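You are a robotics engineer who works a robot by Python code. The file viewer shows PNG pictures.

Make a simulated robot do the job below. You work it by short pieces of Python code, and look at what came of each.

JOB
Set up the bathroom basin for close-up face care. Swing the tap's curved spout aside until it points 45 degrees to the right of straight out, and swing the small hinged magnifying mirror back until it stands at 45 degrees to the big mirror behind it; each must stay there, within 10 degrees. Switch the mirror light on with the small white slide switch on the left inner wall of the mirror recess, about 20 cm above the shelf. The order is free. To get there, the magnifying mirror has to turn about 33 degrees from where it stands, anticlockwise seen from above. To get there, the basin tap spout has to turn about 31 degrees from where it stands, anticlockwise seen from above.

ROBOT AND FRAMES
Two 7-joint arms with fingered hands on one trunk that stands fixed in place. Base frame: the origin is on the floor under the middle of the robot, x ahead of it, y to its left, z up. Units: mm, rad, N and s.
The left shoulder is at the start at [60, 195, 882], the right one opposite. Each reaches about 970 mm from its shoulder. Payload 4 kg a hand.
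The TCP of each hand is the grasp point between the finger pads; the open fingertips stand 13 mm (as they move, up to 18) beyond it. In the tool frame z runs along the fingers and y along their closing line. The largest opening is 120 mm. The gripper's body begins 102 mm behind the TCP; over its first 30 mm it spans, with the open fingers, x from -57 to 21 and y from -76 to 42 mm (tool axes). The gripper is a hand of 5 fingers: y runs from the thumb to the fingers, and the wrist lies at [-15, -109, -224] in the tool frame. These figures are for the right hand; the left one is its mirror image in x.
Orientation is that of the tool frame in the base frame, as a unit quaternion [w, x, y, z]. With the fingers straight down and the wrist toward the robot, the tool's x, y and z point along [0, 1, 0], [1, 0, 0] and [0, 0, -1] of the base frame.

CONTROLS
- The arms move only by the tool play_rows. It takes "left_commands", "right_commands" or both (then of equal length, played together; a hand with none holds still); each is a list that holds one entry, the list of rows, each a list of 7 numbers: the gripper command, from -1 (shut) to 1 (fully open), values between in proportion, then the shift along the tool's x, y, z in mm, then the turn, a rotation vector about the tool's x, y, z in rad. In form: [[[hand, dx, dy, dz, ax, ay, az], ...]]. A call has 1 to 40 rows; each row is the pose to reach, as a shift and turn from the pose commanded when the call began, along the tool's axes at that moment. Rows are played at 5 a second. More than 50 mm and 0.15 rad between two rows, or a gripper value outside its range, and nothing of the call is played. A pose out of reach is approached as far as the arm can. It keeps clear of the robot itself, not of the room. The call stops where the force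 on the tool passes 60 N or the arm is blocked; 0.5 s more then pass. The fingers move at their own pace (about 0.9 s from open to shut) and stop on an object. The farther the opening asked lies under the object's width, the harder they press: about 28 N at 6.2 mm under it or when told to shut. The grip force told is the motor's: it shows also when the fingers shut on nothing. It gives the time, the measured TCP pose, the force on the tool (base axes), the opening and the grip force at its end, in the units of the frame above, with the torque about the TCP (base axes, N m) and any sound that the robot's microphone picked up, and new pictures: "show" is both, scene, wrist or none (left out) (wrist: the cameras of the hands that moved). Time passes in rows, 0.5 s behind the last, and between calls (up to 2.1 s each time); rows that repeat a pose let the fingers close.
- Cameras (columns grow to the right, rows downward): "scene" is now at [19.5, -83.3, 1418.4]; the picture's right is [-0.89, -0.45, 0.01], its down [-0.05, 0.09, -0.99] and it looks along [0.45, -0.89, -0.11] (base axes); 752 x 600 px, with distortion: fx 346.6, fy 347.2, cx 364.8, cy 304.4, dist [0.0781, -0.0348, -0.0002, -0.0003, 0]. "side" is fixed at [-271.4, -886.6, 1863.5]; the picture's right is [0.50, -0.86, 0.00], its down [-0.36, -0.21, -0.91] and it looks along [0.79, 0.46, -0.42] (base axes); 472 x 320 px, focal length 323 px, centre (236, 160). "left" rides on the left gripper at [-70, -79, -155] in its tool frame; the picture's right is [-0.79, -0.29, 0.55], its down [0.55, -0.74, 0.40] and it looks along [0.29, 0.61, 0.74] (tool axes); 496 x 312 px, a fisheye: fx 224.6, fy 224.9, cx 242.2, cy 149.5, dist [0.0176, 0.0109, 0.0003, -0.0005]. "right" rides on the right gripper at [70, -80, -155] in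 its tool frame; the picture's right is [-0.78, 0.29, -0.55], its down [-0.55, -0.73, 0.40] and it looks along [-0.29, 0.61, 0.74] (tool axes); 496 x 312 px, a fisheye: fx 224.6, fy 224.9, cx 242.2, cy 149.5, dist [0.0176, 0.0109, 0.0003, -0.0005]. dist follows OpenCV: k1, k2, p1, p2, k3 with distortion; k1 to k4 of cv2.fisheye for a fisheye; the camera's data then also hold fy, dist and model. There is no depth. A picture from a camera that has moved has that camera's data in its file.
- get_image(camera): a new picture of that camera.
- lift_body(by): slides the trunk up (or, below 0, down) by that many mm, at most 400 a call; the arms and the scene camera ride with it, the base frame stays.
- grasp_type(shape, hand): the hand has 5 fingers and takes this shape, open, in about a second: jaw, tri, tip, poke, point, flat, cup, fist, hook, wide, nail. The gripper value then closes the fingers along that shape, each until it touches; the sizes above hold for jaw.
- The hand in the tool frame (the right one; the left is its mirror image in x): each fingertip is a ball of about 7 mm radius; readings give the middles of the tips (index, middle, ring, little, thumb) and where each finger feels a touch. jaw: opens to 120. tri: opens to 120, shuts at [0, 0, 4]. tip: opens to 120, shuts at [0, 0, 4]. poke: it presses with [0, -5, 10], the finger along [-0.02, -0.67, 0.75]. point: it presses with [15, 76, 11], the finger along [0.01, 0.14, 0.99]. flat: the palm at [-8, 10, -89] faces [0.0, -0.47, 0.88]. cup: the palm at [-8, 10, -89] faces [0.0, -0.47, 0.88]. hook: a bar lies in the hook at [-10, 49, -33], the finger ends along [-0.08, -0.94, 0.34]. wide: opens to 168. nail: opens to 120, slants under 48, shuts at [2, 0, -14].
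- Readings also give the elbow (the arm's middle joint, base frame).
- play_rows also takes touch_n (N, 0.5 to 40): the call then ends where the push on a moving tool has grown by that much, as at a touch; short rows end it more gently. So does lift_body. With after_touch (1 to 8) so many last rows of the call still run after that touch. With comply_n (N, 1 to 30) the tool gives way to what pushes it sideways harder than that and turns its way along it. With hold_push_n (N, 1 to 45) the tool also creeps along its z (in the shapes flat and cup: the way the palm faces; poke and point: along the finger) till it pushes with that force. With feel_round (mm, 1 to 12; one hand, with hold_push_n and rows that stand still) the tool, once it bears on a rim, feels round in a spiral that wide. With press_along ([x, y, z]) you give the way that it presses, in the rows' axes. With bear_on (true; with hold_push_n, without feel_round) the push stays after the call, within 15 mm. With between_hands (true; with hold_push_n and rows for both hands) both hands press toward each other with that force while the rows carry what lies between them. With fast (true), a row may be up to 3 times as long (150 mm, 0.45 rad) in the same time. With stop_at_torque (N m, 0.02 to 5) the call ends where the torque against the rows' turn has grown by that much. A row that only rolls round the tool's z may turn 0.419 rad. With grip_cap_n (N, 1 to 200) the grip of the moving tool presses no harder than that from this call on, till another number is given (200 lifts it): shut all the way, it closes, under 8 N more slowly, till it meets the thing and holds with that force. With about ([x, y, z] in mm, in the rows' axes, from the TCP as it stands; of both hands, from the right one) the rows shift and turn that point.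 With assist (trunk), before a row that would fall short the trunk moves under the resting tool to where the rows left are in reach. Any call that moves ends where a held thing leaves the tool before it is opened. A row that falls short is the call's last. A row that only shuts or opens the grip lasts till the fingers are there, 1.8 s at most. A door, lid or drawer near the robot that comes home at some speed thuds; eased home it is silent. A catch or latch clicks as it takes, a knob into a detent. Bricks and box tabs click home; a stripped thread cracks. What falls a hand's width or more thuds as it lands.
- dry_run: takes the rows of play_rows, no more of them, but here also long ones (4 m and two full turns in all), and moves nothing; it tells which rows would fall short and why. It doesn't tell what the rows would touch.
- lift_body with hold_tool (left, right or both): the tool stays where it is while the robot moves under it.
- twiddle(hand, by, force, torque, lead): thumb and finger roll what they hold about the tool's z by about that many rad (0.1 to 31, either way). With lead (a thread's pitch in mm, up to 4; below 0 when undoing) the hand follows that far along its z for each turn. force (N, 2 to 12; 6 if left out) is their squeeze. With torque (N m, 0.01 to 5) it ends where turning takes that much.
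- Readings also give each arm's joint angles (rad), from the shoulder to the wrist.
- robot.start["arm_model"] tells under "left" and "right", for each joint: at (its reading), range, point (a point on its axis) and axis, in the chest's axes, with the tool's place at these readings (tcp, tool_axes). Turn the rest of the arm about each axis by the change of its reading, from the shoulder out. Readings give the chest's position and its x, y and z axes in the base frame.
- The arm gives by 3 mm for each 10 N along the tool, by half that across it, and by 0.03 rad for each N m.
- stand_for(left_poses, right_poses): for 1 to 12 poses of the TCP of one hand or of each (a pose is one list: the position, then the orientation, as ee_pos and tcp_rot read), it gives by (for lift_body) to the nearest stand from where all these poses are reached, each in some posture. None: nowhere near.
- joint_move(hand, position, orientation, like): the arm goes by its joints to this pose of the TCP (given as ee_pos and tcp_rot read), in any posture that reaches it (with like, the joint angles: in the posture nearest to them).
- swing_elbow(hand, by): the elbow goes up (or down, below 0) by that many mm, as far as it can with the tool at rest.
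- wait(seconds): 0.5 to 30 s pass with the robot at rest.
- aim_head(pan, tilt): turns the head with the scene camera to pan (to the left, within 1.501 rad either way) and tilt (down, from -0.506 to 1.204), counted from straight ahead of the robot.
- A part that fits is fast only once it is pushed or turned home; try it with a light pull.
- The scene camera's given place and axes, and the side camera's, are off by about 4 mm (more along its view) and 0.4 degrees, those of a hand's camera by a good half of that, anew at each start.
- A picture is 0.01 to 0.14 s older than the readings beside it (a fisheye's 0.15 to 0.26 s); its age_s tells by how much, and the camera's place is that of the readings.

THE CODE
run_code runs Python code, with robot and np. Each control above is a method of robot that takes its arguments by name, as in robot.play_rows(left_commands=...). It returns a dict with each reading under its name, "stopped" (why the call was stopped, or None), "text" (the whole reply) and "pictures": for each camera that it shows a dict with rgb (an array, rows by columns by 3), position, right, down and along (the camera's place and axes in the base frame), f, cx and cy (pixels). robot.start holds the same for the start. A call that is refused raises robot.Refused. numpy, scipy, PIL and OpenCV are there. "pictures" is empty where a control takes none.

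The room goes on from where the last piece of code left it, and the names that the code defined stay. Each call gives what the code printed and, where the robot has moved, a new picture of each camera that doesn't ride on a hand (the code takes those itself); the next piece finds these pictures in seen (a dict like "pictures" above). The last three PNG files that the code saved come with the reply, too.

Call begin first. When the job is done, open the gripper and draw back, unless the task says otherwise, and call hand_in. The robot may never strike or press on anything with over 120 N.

Request:
begin()

```text
The code runs in /workdir/runs/start0.
time_s: 0.0
left_ee_pos: [456.7, 196.5, 1315.4]
left_tcp_rot: [-0.001, 0.707, 0.707, 0.0]
left_wrist_force: [-0.7, -0.1, -0.1]
left_moment: [0.01, 0.02, -0.02]
left_width: 119.5
left_grasp_force: 0.0
left_shape: jaw
left_fingertips: [[-6.7, 66.8, 4.9], [11.4, 66.9, 4.6], [28.1, 68.5, -0.4], [42.7, 69.1, -17.7], [0.2, -66.9, 2.3]]
left_joint angles: [-0.511, 0.276, 0.508, 0.609, -0.934, 1.937, 0.36]
left_elbow: [162.6, 232.8, 1219.3]
right_ee_pos: [577.8, -193.5, 1237.7]
right_tcp_rot: [0.0, 0.707, 0.707, -0.001]
right_wrist_force: [-0.1, -0.7, 0.0]
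right_moment: [0.03, 0.03, -0.01]
right_width: 119.9
right_grasp_force: 0.1
right_shape: jaw
right_fingertips: [[5.8, 66.8, 4.7], [-11.0, 68.1, 4.7], [-28.1, 67.8, -0.2], [-43.0, 69.7, -18.5], [0.3, -66.6, 2.4]]
right_joint angles: [-0.346, 0.374, 0.398, 0.717, -0.784, 1.648, 0.335]
right_elbow: [208.1, -235.3, 1203.2]
trunk travel left (down, up): [-304.0, 286.0]
chest position: [4.6, -0.6, 883.2]
chest axes: [[1.0, 0.0012, -0.0058], [-0.0012, 1.0, -0.0005], [0.0058, 0.0005, 1.0]]
head pan, tilt: [-1.107, 0.105]
at 0 s; pictures: scene, side
```

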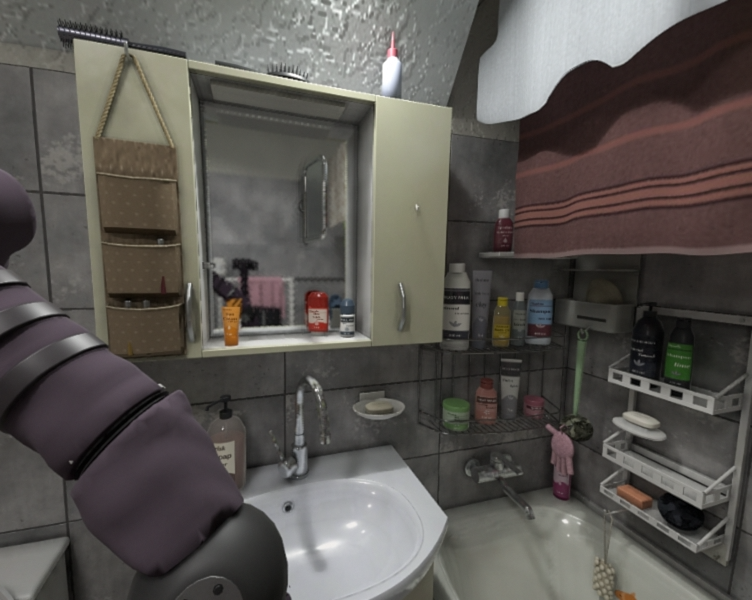

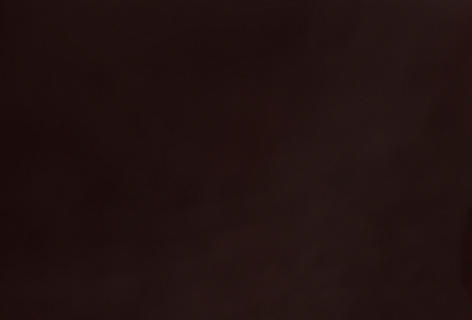

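```python
from PIL import Image
import cv2, json
s=robot.start
print(s.keys())
print(s['arm_model'])
for k,p in s['pictures'].items():
    print(k,{a:(b if a!='rgb' else b.shape) for a,b in p.items()})
def crop(rgb,box,z,name):
    im=Image.fromarray(rgb).crop(box); im=im.resize((int(im.width*z),int(im.height*z)),Image.BICUBIC); im.save(name)
P0=s['pictures']['scene']
crop(P0['rgb'],(170,60,400,370),3.5,'a.png')
crop(P0['rgb'],(200,350,460,600),4,'b.png')
r=robot.get_image(camera='right'); print(r['text'])
l=robot.get_image(camera='left')
Image.fromarray(np.vstack([r['pictures']['right']['rgb'],l['pictures']['left']['rgb']])).resize((992,1248)).save('c.png')
```

```text
dict_keys(['stopped', 'text', 'time_s', 'left_ee_pos', 'left_tcp_rot', 'left_wrist_force', 'left_moment', 'left_width', 'left_grasp_force', 'left_shape', 'left_fingertips', 'left_joint angles', 'left_elbow', 'right_ee_pos', 'right_tcp_rot', 'right_wrist_force', 'right_moment', 'right_width', 'right_grasp_force', 'right_shape', 'right_fingertips', 'right_joint angles', 'right_elbow', 'trunk travel left (down, up)', 'chest position', 'chest axes', 'head pan, tilt', 'pictures', 'arm_model'])
{'left': {'at': [-0.51138, 0.27576, 0.50754, 0.60999, -0.93305, 1.93749, 0.35919], 'range': [[-2.25147, 2.25147], [-1.46608, 2.05949], [-2.56563, 2.56563], [0.03491, 2.56563], [-2.86234, 2.86234], [-2.00713, 2.00713], [-3.00197, 3.00197]], 'point': [[55.8, 137.3, -156.1], [54.9, 194.2, 0.0], [79.4, 215.8, 100.5], [155.3, 233.5, 337.5], [198.6, 227.4, 448.5], [330.7, 209.0, 659.0], [373.4, 209.0, 603.5]], 'axis': [[-0.0054, 0.3424, 0.9396], [0.4912, 0.8193, -0.2957], [-0.232, -0.2042, -0.9511], [0.8373, 0.4557, -0.3021], [-0.4738, 0.3289, -0.817], [0.2793, 0.9359, 0.2148], [-0.6099, 0.0001, 0.7925]], 'slides': [False, False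, False, False, False, False, False], 'tcp': [441.5, 194.1, 436.4], 'tool_axes': [[0.0007, 1.0, 0.0005], [1.0, -0.0007, 0.0101], [0.0101, 0.0005, -1.0]]}, 'right': {'at': [-0.34627, 0.37402, 0.39794, 0.71646, -0.78383, 1.64829, 0.33563], 'range': [[-2.25147, 2.25147], [-1.46608, 2.05949], [-2.56563, 2.56563], [0.03491, 2.56563], [-2.86234, 2.86234], [-2.00713, 2.00713], [-3.00197, 3.00197]], 'point': [[55.8, -138.0, -156.3], [54.9, -195.1, -0.2], [90.6, -216.6, 96.9], [199.6, -239.1, 320.2], [267.9, -227.9, 417.4], [453.0, -210.5, 583.2], [495.6, -210.5, 527.7]], 'axis': [[0.0054, 0.3434, -0.9392], [-0.3412, 0.8835, 0.3211], [0.3384, -0.2032, 0.9188], [-0.6545, 0.6508, 0.3849], [0.6993, 0.3272, 0.6356], [-0.2604, 0.9446, -0.1999], [0.6097, 0.0004, -0.7927]], 'slides': [False, False, False, False, False, False, False], 'tcp': [563.8, -195.3, 360.7], 'tool_axes': [[0.0007, 1.0, 0.001], [1.0, -0.0007, 0.0099], [0.0099, 0.001, -1.0]]}}
scene {'position': array([  19.5,  -83.3, 1418.4]), 'right': array([-0.894 , -0.4481,  0.0054]), 'down': array([-0.0527,  0.0932, -0.9943]), 'along': array([ 0.445 , -0.8891, -0.1069]), 'f': 346.6, 'cx': 364.8, 'cy': 304.4, 'fy': 347.2, 'dist': array([ 0.0781, -0.0348, -0.0002, -0.0003,  0.    ]), 'model': 'radial', 'age_s': 0.029, 'rgb': (600, 752, 3)}
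right {'position': array([ 498.7, -122.9, 1392.9]), 'right': array([ 0.2931, -0.7848,  0.5461]), 'down': array([-0.7358, -0.5499, -0.3953]), 'along': array([ 0.6105, -0.2859, -0.7386]), 'f': 224.6, 'cx': 242.2, 'cy': 149.5, 'fy': 224.9, 'dist': array([ 0.0176,  0.0109,  0.0003, -0.0005]), 'model': 'fisheye', 'age_s': 0.198, 'rgb': (312, 496, 3)}
left {'position': array([ 376.5,  124.4, 1468.5]), 'right': array([-0.2924, -0.7856, -0.5453]), 'down': array([-0.7364,  0.5487, -0.3958]), 'along': array([ 0.6101,  0.2858, -0.7389]), 'f': 224.6, 'cx': 242.2, 'cy': 149.5, 'fy': 224.9, 'dist': array([ 0.0176,  0.0109,  0.0003, -0.0005]), 'model': 'fisheye', 'age_s': 0.204, 'rgb': (312, 496, 3)}
side {'position': array([-271.4, -886.6, 1863.5]), 'right': array([ 0.5032, -0.8642,  0.    ]), 'down': array([-0.3606, -0.21  , -0.9088]), 'along': array([ 0.7853,  0.4573, -0.4173]), 'f': 322.6, 'cx': 236.0, 'cy': 160.0, 'age_s': 0.044, 'rgb': (320, 472, 3)}
taken
at 0 s; pictures: a.png, b.png, c.png
```

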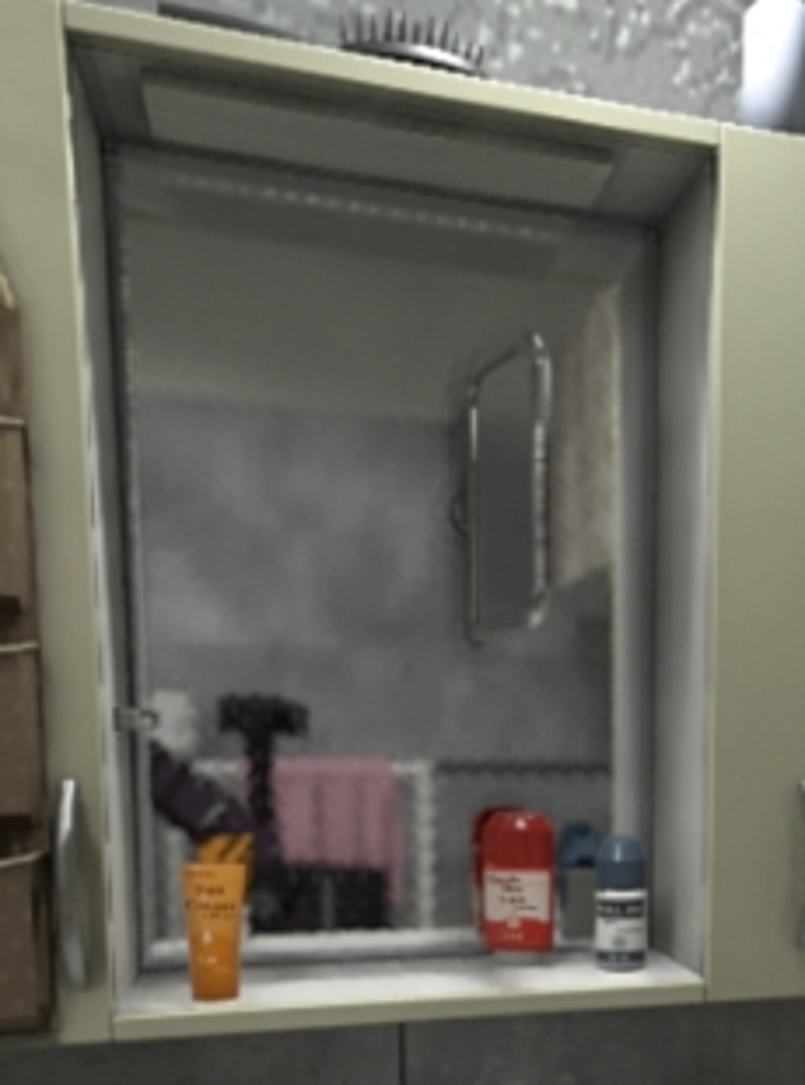

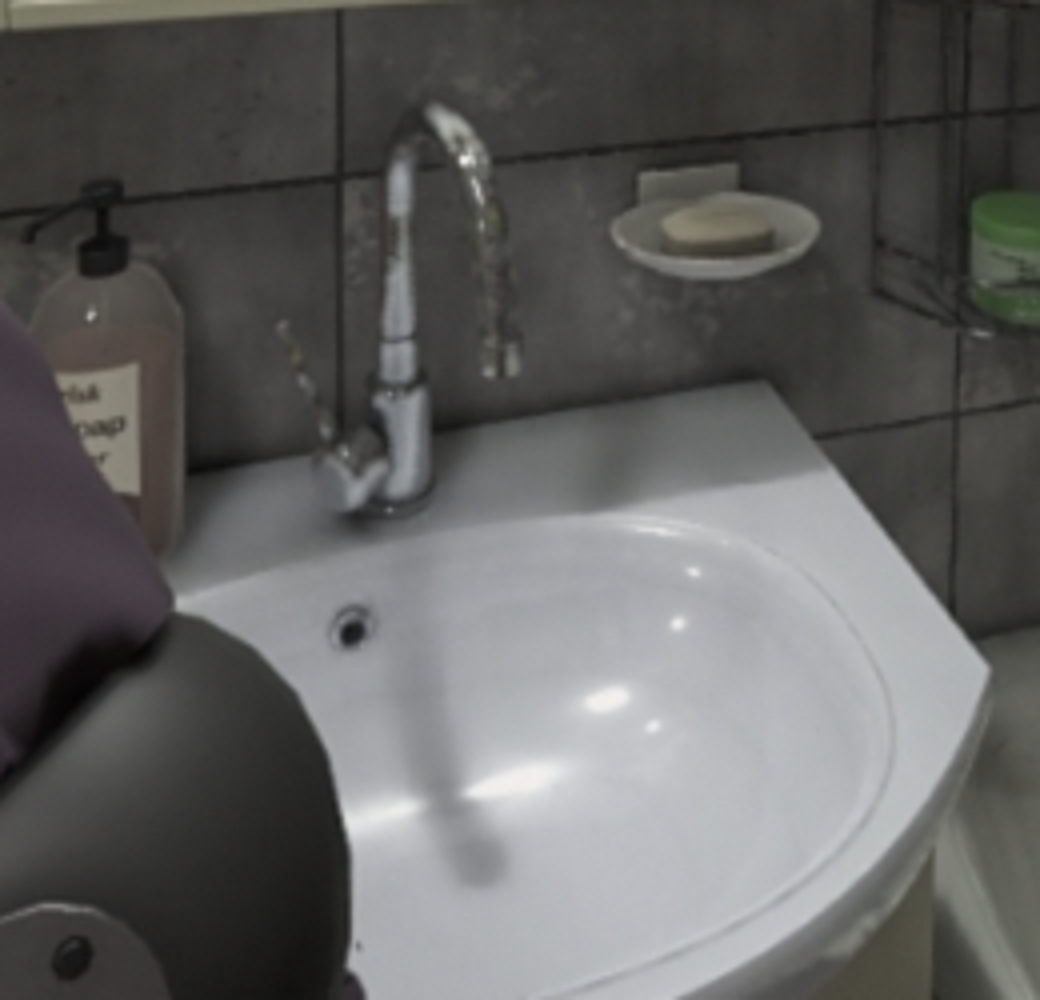

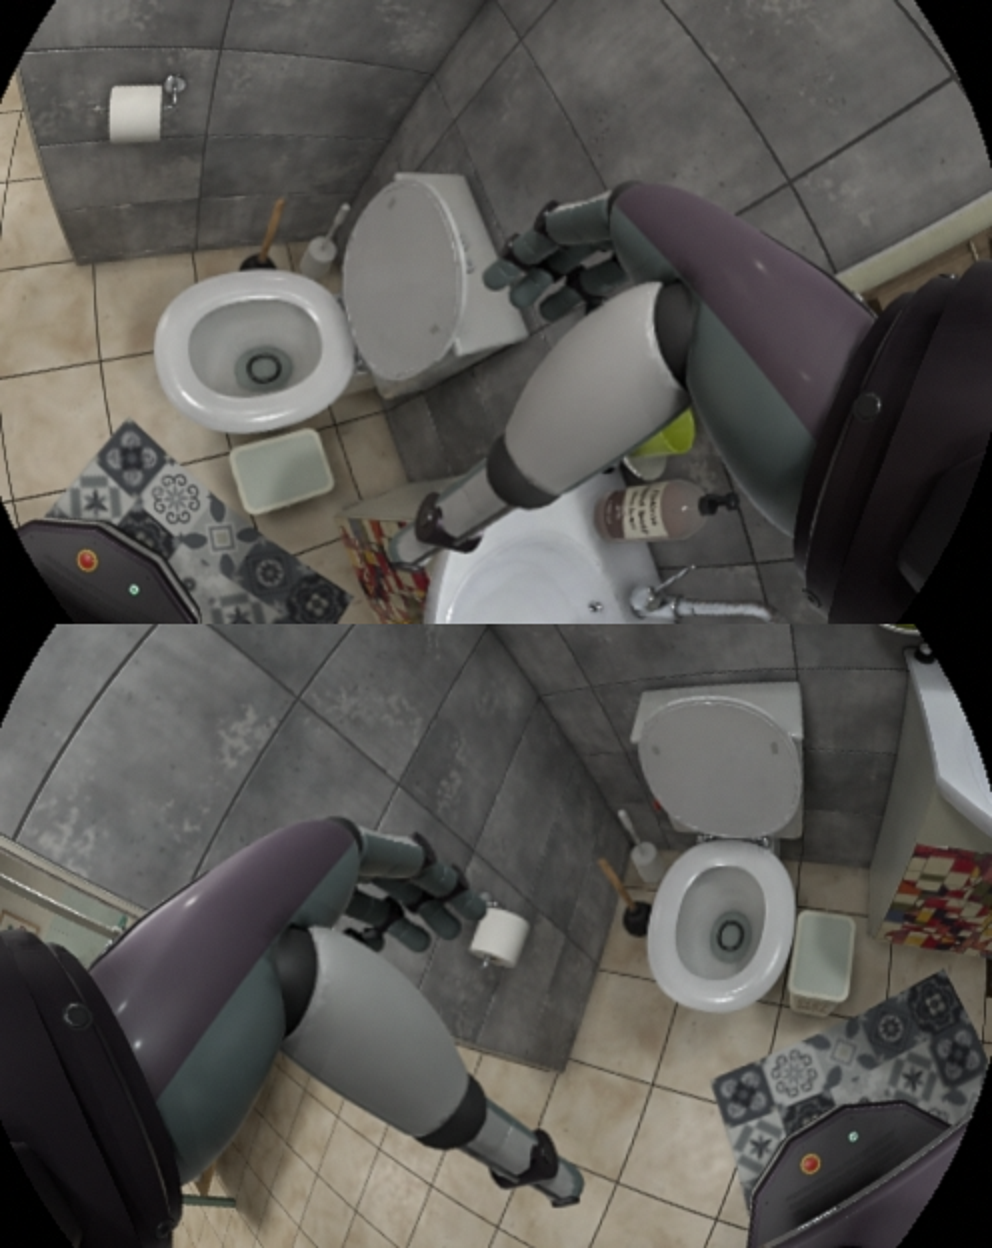

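```python
from scipy.spatial.transform import Rotation as Rot
np.set_printoptions(precision=3,suppress=True,linewidth=160)
def Kof(P): return np.array([[P['f'],0,P['cx']],[0,P.get('fy',P['f']),P['cy']],[0,0,1.]])
def Rof(P):
    M=np.array([P['right'],P['down'],P['along']]).T
    U,_,Vt=np.linalg.svd(M); return U@Vt
def ray(P,u,v):
    pt=np.array([[[u,v]]],float)
    if P.get('model')=='fisheye': x=cv2.fisheye.undistortPoints(pt,Kof(P),np.array(P['dist'],float))[0,0]
    else: x=cv2.undistortPointsIter(pt,Kof(P),np.array(P['dist'],float),None,None,(3,100,1e-9))[0,0]
    d=Rof(P)@np.array([x[0],x[1],1]); return d/np.linalg.norm(d)
def proj(P,X):
    X=np.atleast_2d(np.array(X,float)); c=(X-P['position'])@Rof(P)
    if P.get('model')=='fisheye':
        r=np.hypot(c[:,0],c[:,1]); th=np.arctan2(r,c[:,2]); k=P['dist']
        td=th*(1+k[0]*th**2+k[1]*th**4+k[2]*th**6+k[3]*th**8)
        return np.stack([P['f']*td*c[:,0]/r+P['cx'],P['fy']*td*c[:,1]/r+P['cy']],1)
    return cv2.projectPoints(c,np.zeros(3),np.zeros(3),Kof(P),np.array(P['dist'],float))[0][:,0]
def tri(obs):
    A=np.zeros((3,3));b=np.zeros(3)
    for P,u,v in obs:
        d=ray(P,u,v);M=np.eye(3)-np.outer(d,d);A+=M;b+=M@P['position']
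    X=np.linalg.solve(A,b)
    return X,[ (proj(P,X)[0]-[u,v]).round(1) for P,u,v in obs]
from PIL import ImageDraw
def zoom(P,box,z,name,step=10,marks=None,gain=1.0,lines=None):
    rgb=P['rgb']
    if gain!=1: rgb=(255*(rgb/255.)**(1/gain)).astype(np.uint8)
    im=Image.fromarray(rgb).crop(box); im=im.resize((int(im.width*z),int(im.height*z)),Image.BICUBIC)
    d=ImageDraw.Draw(im)
    for u in range((box[0]//step+1)*step,box[2],step):
        x=(u-box[0]+.5)*z; d.line([x,0,x,8],fill=(255,255,0)); d.text((x-8,9),str(u),fill=(255,255,0))
    for v in range((box[1]//step+1)*step,box[3],step):
        y=(v-box[1]+.5)*z; d.line([0,y,8,y],fill=(255,255,0)); d.text((10,y-5),str(v),fill=(255,255,0))
    if marks is not None:
        for u,v in marks:
            x=(u-box[0]+.5)*z;y=(v-box[1]+.5)*z; d.ellipse([x-2,y-2,x+2,y+2],outline=(255,0,0))
    if lines is not None:
        for L in lines:
            d.line([((u-box[0]+.5)*z,(v-box[1]+.5)*z) for u,v in L],fill=(0,255,0))
    if name: im.save(name)
    return im
# vanishing direction of cabinet edges
def hdir(P,a,b):
    n=np.cross(ray(P,*a),ray(P,*b)); d=np.cross(n,[0,0,1]); d/=np.linalg.norm(d); return d,np.degrees(np.arctan2(d[1],d[0]))
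print(hdir(P0,(74,40),(452,107)))
print(hdir(P0,(203,357),(443,343)))
print(hdir(P0,(245,468),(391,445)))
print(ray(P0,245,264))
for pt in [(299,476),(325,443),(315,240),(200,265)]: print(pt,ray(P0,*pt))
```

```text
(array([-0.709, -0.705,  0.   ]), np.float64(-135.13751702118944))
(array([ 0.748,  0.664, -0.   ]), np.float64(41.61002619890835))
(array([ 0.73 ,  0.683, -0.   ]), np.float64(43.10690116500079))
[ 0.712 -0.702  0.005]
(299, 476) [ 0.52  -0.675 -0.524]
(325, 443) [ 0.486 -0.742 -0.462]
(315, 240) [ 0.567 -0.82   0.074]
(200, 265) [ 0.783 -0.622  0.001]
at 0 s; pictures: none, as the robot has not moved
```

```python
ims=[]
for pan,tilt in [(-1.5,0.6),(0,-0.4),(0.9,0.2),(-0.3,0.6)]:
    r=robot.aim_head(pan=pan,tilt=tilt); ims.append(r['pictures']['scene']['rgb'])
Image.fromarray(np.vstack([np.hstack(ims[:2]),np.hstack(ims[2:])])).save('a.png')
r=robot.aim_head(pan=-0.95,tilt=0.15); P1=r['pictures']['scene']
print(r['text'])
```

```text
time_s: 8.2
left_ee_pos: [456.4, 196.5, 1315.4]
left_tcp_rot: [0.0, 0.706, 0.708, -0.001]
left_wrist_force: [0.3, -0.7, 0.5]
left_moment: [0.0, -0.01, 0.01]
left_width: 119.5
left_grasp_force: 0.0
left_shape: jaw
left_fingertips: [[-6.7, 66.8, 4.9], [11.4, 66.9, 4.6], [28.1, 68.5, -0.4], [42.7, 69.1, -17.7], [0.2, -66.9, 2.3]]
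left_joint angles: [-0.511, 0.272, 0.506, 0.616, -0.93, 1.937, 0.363]
left_elbow: [160.7, 233.2, 1219.7]
right_ee_pos: [577.4, -193.7, 1237.3]
right_tcp_rot: [-0.001, 0.707, 0.707, -0.001]
right_wrist_force: [0.4, -0.1, 0.4]
right_moment: [0.02, -0.01, 0.01]
right_width: 119.9
right_grasp_force: 0.1
right_shape: jaw
right_fingertips: [[5.8, 66.8, 4.7], [-11.0, 68.1, 4.7], [-28.1, 67.8, -0.2], [-43.0, 69.7, -18.5], [0.3, -66.6, 2.4]]
right_joint angles: [-0.344, 0.37, 0.398, 0.723, -0.78, 1.648, 0.335]
right_elbow: [208.1, -235.3, 1203.2]
trunk travel left (down, up): [-304.0, 286.0]
chest position: [6.1, 0.8, 882.8]
chest axes: [[1.0, -0.0001, -0.0057], [0.0001, 1.0, -0.0007], [0.0057, 0.0007, 1.0]]
head pan, tilt: [-0.951, 0.15]
at 8 s; pictures: scene, side, a.png
```

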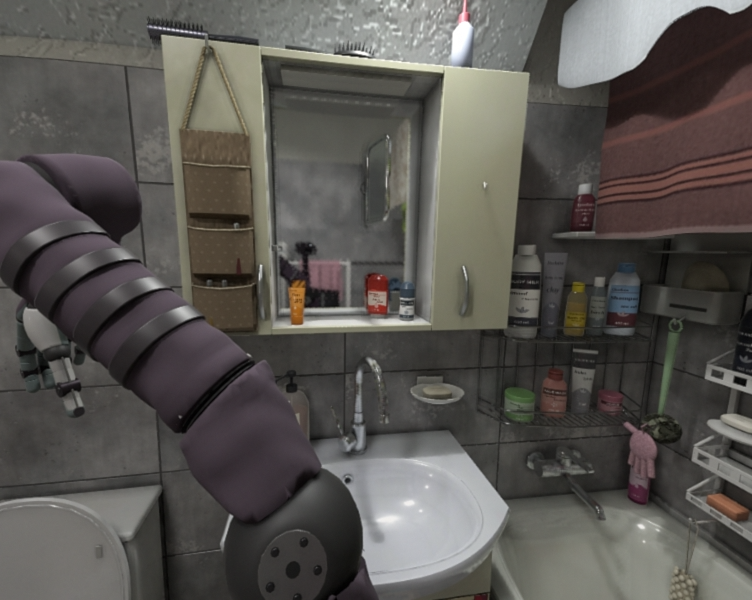

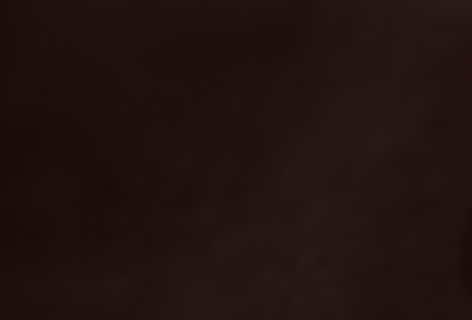

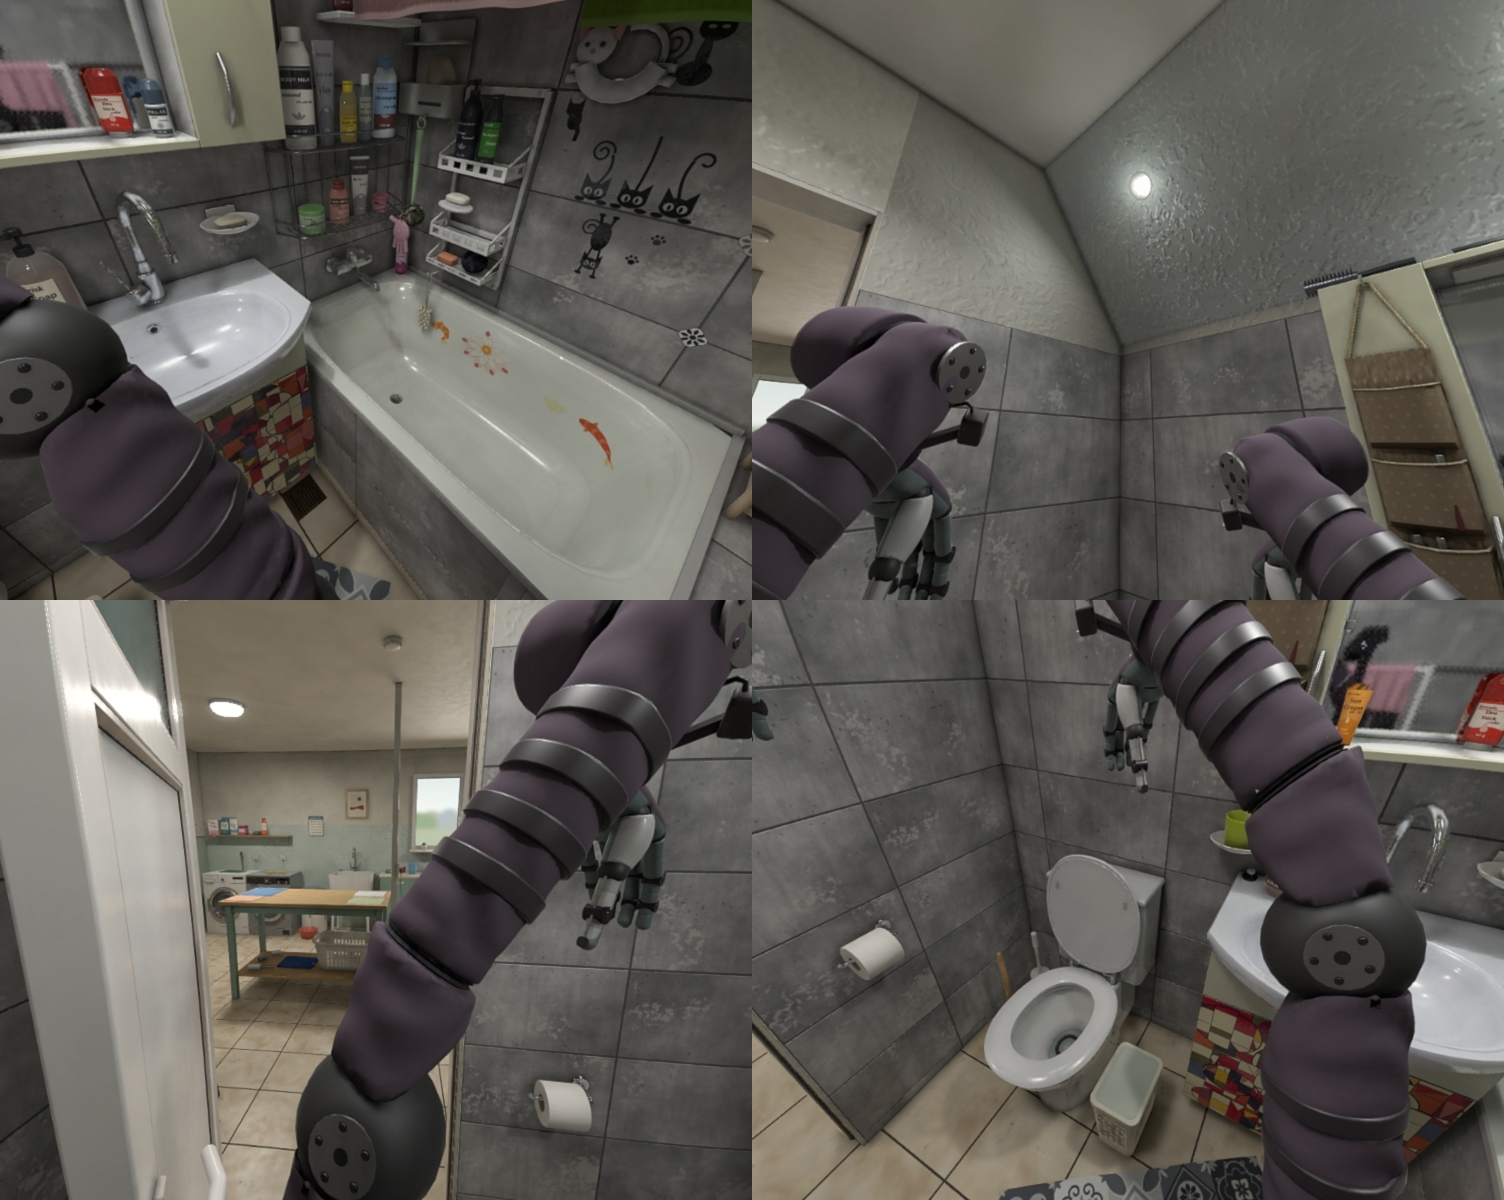

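```python
r=robot.lift_body(by=250); print(r['stopped'])
r=robot.aim_head(pan=-0.95,tilt=0.3); P2=r['pictures']['scene']
robot.wait(seconds=0.6); P2=robot.get_image(camera='scene')['pictures']['scene']
r=robot.lift_body(by=-250);r=robot.lift_body(by=-200); print(r['stopped'])
r=robot.aim_head(pan=-0.95,tilt=0.0); robot.wait(seconds=0.6); P3=robot.get_image(camera='scene')['pictures']['scene']
r=robot.lift_body(by=200)
r=robot.aim_head(pan=-0.95,tilt=0.15)
Image.fromarray(P2['rgb']).save('a.png');Image.fromarray(P3['rgb']).save('b.png')
print(P1['position'],P2['position'],P3['position'])
```

```text
None
None
[  32.7  -75.5 1414. ] [  34.4  -75.9 1650.2] [  30.1  -73.5 1228.1]
at 26 s; pictures: scene, side, a.png, b.png
```

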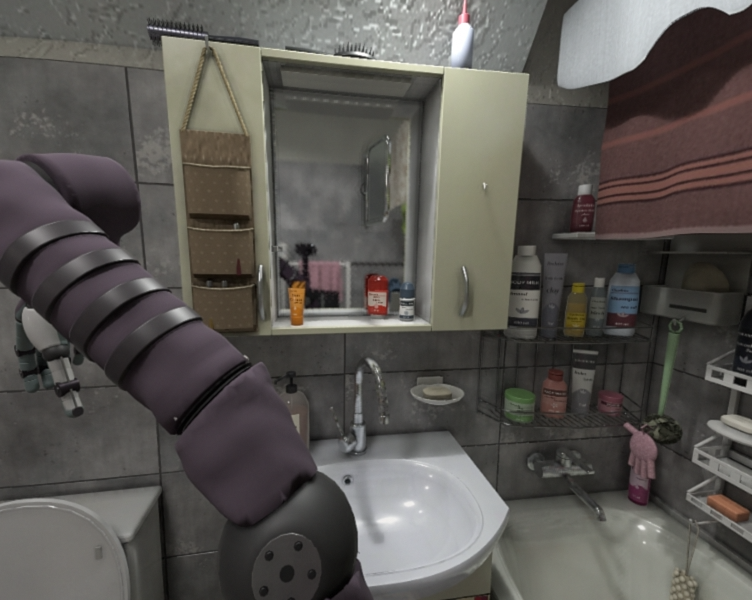

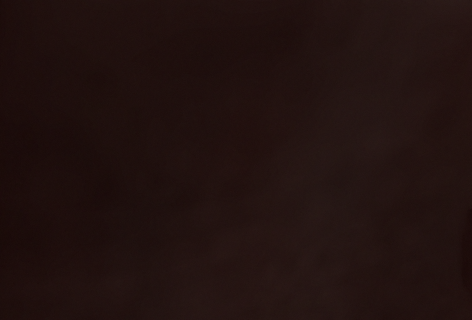

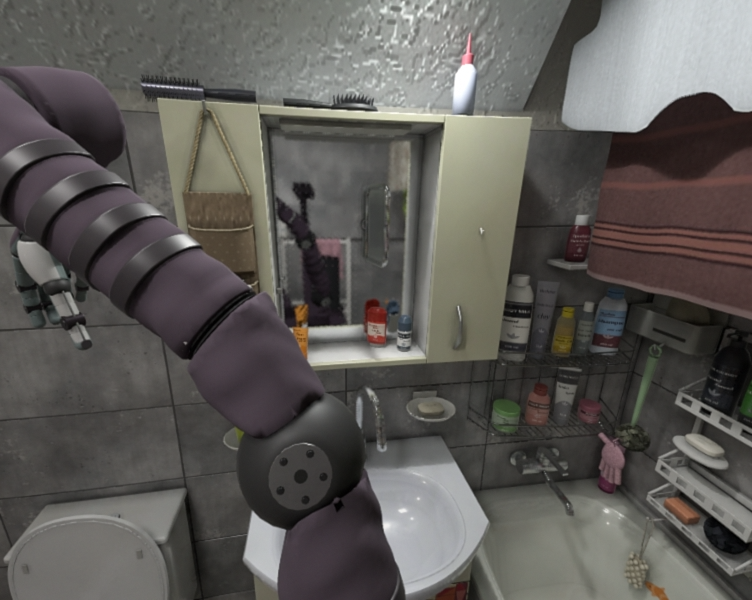

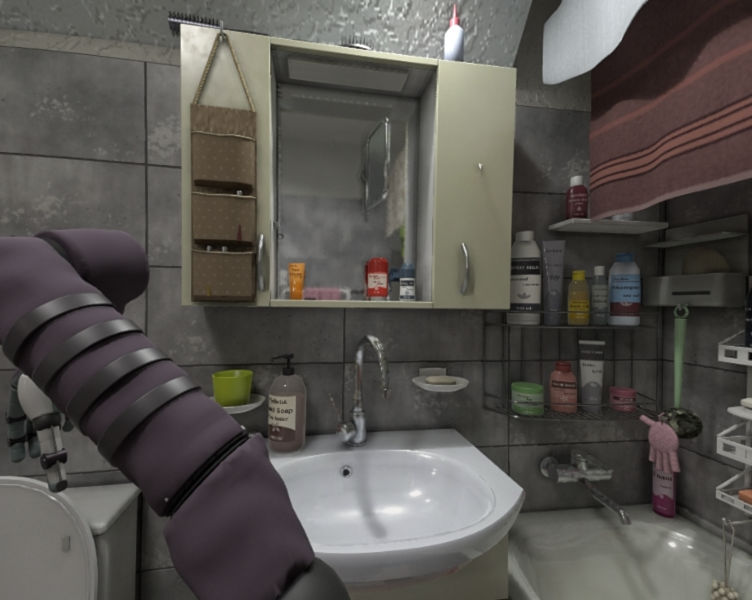

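```python
zoom(P1,(250,40,460,345),4,'a.png');zoom(P2,(250,90,460,380),4,'b.png');zoom(P3,(250,25,460,320),4,'c.png')
```

```text
at 26 s; pictures: a.png, b.png, c.png
```

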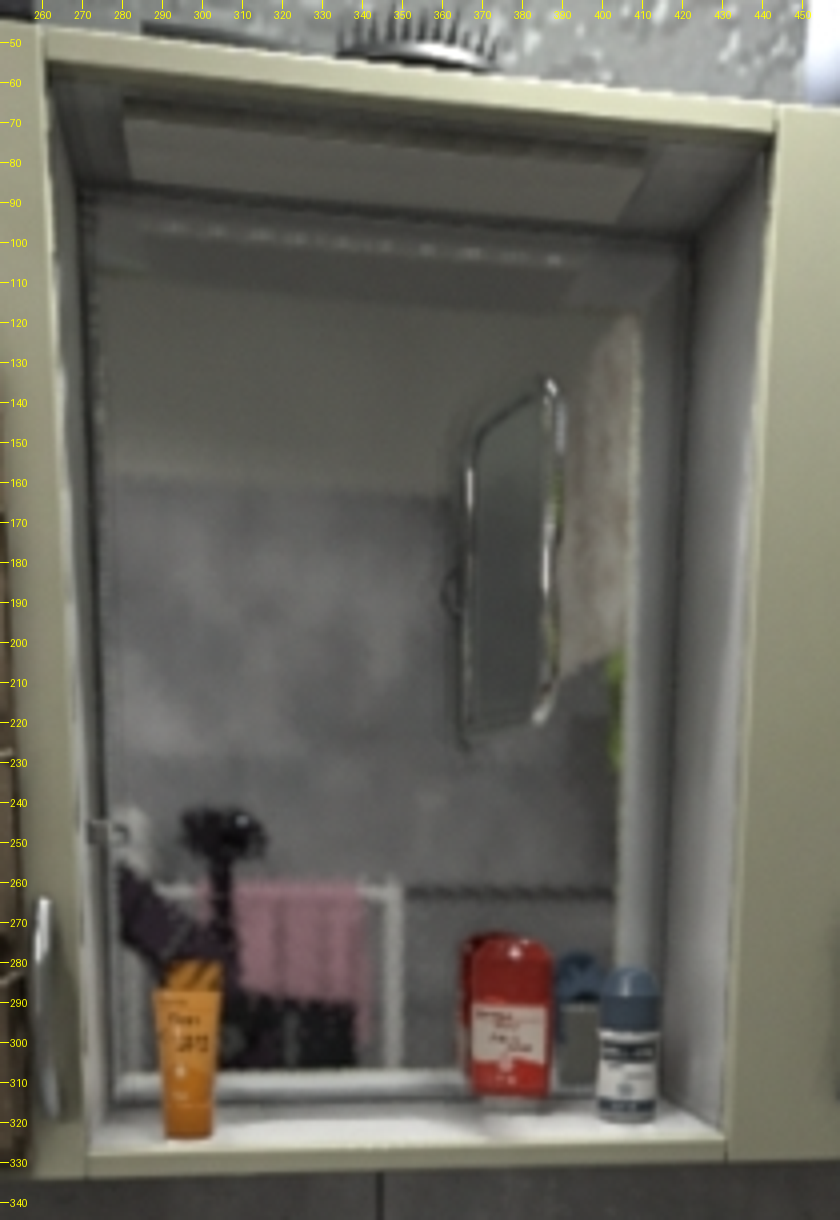

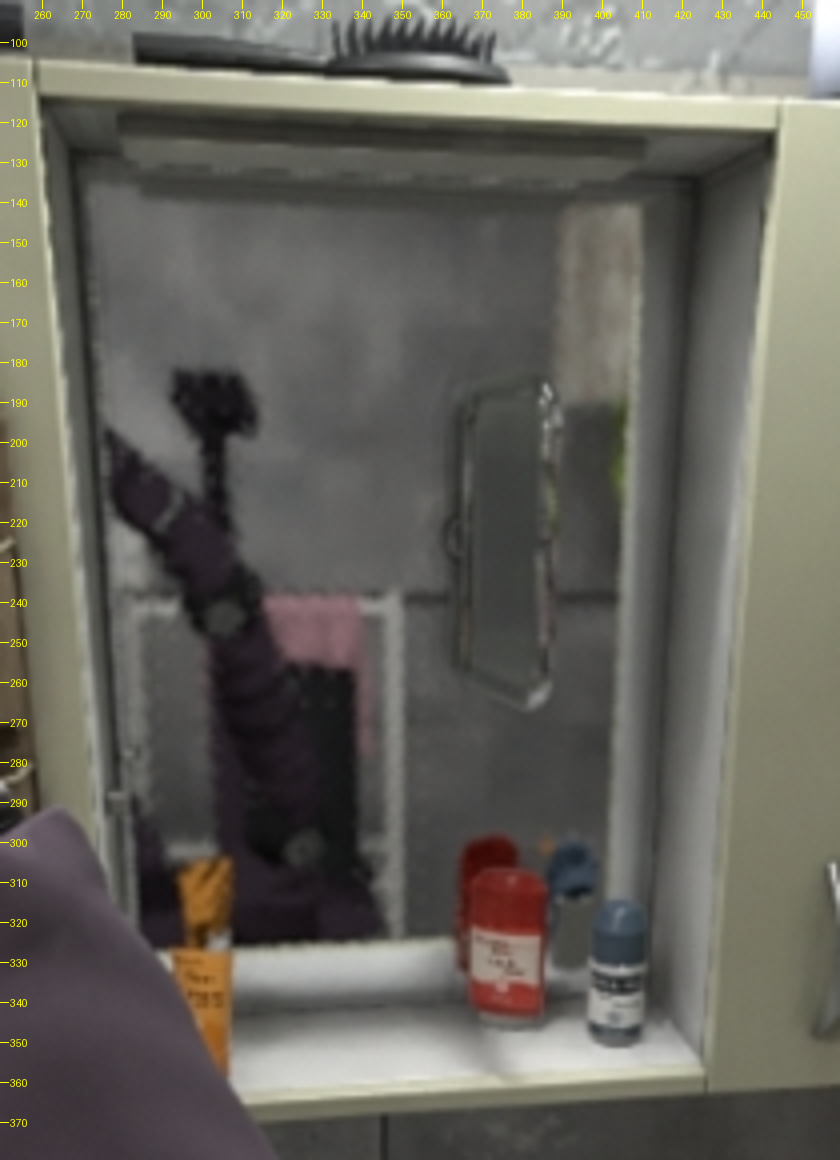

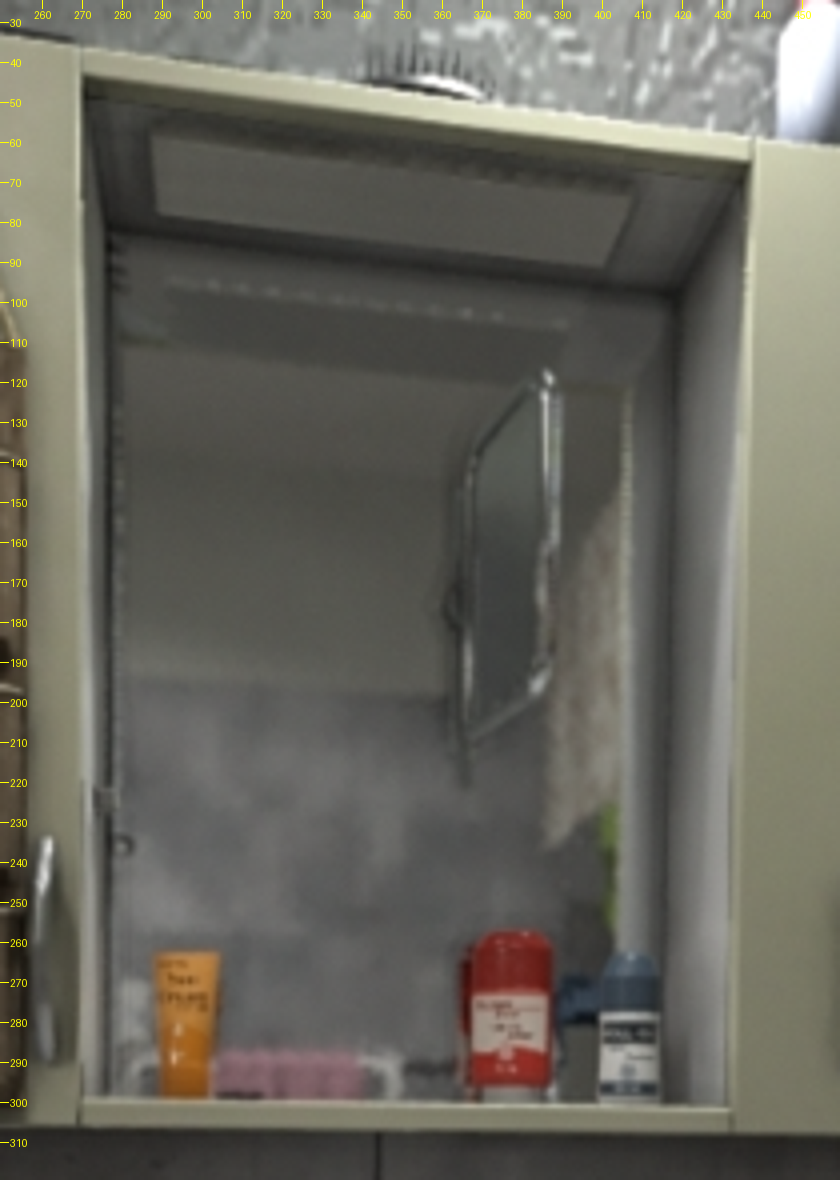

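```python
def z1(x,y): return (P1,250+x/4-.5,40+y/4-.5)
def z2(x,y): return (P2,250+x/4-.5,90+y/4-.5)
def z3(x,y): return (P3,250+x/4-.5,25+y/4-.5)
pts={
'TLfront':[z1(46,59),z2(38,95),z3(82,73)],
'TRfront':[z1(775,135),z2(778,130),z3(751,163)],
'BRfront':[z1(725,1135),z2(706,1066),z3(731,1108)],
'BLfront':[z1(87,1155),z3(80,1101)],
'TLback':[z1(79,184),z2(73,149),z3(107,230)],
'TRback':[z1(695,238),z2(698,176),z3(677,294)],
'switch':[z1(98,832),z2(117,797),z3(104,800)],
'mirTopOut':[z1(548,381),z2(546,380),z3(547,372)],
'mirBotOut':[z1(540,720),z2(536,702),z3(538,688)],
'hinge':[z1(455,592),z2(456,537),z3(455,607)],
'cabTL':[(P1,162,36),(P2,158,99),(P3,180,24)],
'cabTR':[(P1,529,72),(P2,531,117),(P3,516,68)],
'cabBR':[(P1,507,329),(P2,498,359),(P3,510,309)],
'basinBR':[(P1,449,430),(P2,440,435),(P3,456,429)],
'basinFR':[(P1,509,508),(P2,490,521),(P3,525,491)],
'spouttip':[(P1,384.5,424),(P2,381.5,450),(P3,386,396)],
'spouttop':[(P1,367,355),(P2,364,386),(P3,369,335)],
'tapbase':[(P1,358,449),(P3,358,441)],
}
X={}
for k,o in pts.items():
    X[k],e=tri(o); print(k,X[k].round(0),e)
for a,b in [('TLfront','TRfront'),('BLfront','BRfront'),('TLback','TRback'),('cabTL','cabTR')]:
    d=X[a]-X[b]; print(np.degrees(np.arctan2(d[1],d[0])),np.linalg.norm(d))
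print(ray(P1,305.5,247),ray(P2,303,189))
zoom(P1,(320,340,420,470),8,'a.png');zoom(P3,(320,325,420,455),8,'b.png');zoom(P2,(320,370,420,480),8,'c.png')
```

```text
TLfront [ 668. -599. 1802.] [array([-0.2, -0.1]), array([0.6, 0.1]), array([-0.4, -0. ])]
TRfront [ 394. -879. 1802.] [array([ 0.1, -0.3]), array([0.2, 0.1]), array([-0.3,  0.2])]
BRfront [ 401. -883. 1231.] [array([ 0.1, -0.1]), array([0.3, 0.1]), array([-0.4,  0.1])]
BLfront [ 672. -597. 1233.] [array([ 0., -0.]), array([-0., -0.])]
TLback [ 761. -696. 1801.] [array([-0. ,  0.3]), array([-0.1, -0.1]), array([ 0.1, -0.1])]
TRback [ 486. -968. 1799.] [array([-0.1,  0.1]), array([-0., -0.]), array([ 0.1, -0.1])]
switch [ 718. -653. 1420.] [array([ 0.3, -0.4]), array([-0.4,  0.2]), array([0. , 0.2])]
mirTopOut [ 488. -797. 1674.] [array([ 0.3, -0.5]), array([0.5, 0.2]), array([-0.8,  0.3])]
mirBotOut [ 490. -796. 1487.] [array([-0. , -0.1]), array([0.1, 0.1]), array([-0.1,  0.1])]
hinge [ 599. -861. 1578.] [array([0.1, 0.3]), array([-0.2, -0.1]), array([ 0.1, -0.2])]
cabTL [ 799. -471. 1816.] [array([-0.4, -0.3]), array([0.1, 0.1]), array([0.3, 0.2])]
cabTR [  249. -1024.  1816.] [array([-0.2,  0.4]), array([ 0.7, -0.2]), array([-0.5, -0.1])]
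cabBR [  249. -1021.  1213.] [array([ 0.5, -0.3]), array([-0.5,  0.1]), array([0.1, 0.2])]
basinBR [  412. -1065.   859.] [array([ 0.1, -0. ]), array([1.1, 0.2]), array([-1.4, -0.1])]
basinFR [ 181. -837.  854.] [array([0.9, 0. ]), array([-0.3, -0. ]), array([-0.5,  0. ])]
spouttip [ 430. -712. 1025.] [array([-0.2, -1.4]), array([0.7, 0.7]), array([-0.6,  0.7])]
spouttop [ 524. -774. 1150.] [array([-0.4,  0.8]), array([ 2.4, -0.3]), array([-2.4, -0.5])]
tapbase [ 564. -793.  874.] [array([ 0.3, -0. ]), array([-0.3, -0. ])]
45.49424516335164 391.7265767791769
46.62932062304724 394.54481332810593
44.61927214874785 386.1389185301266
45.11329714058797 780.2434979163656
[ 0.708 -0.706  0.008] [ 0.708 -0.707  0.015]
at 26 s; pictures: a.png, b.png, c.png
```

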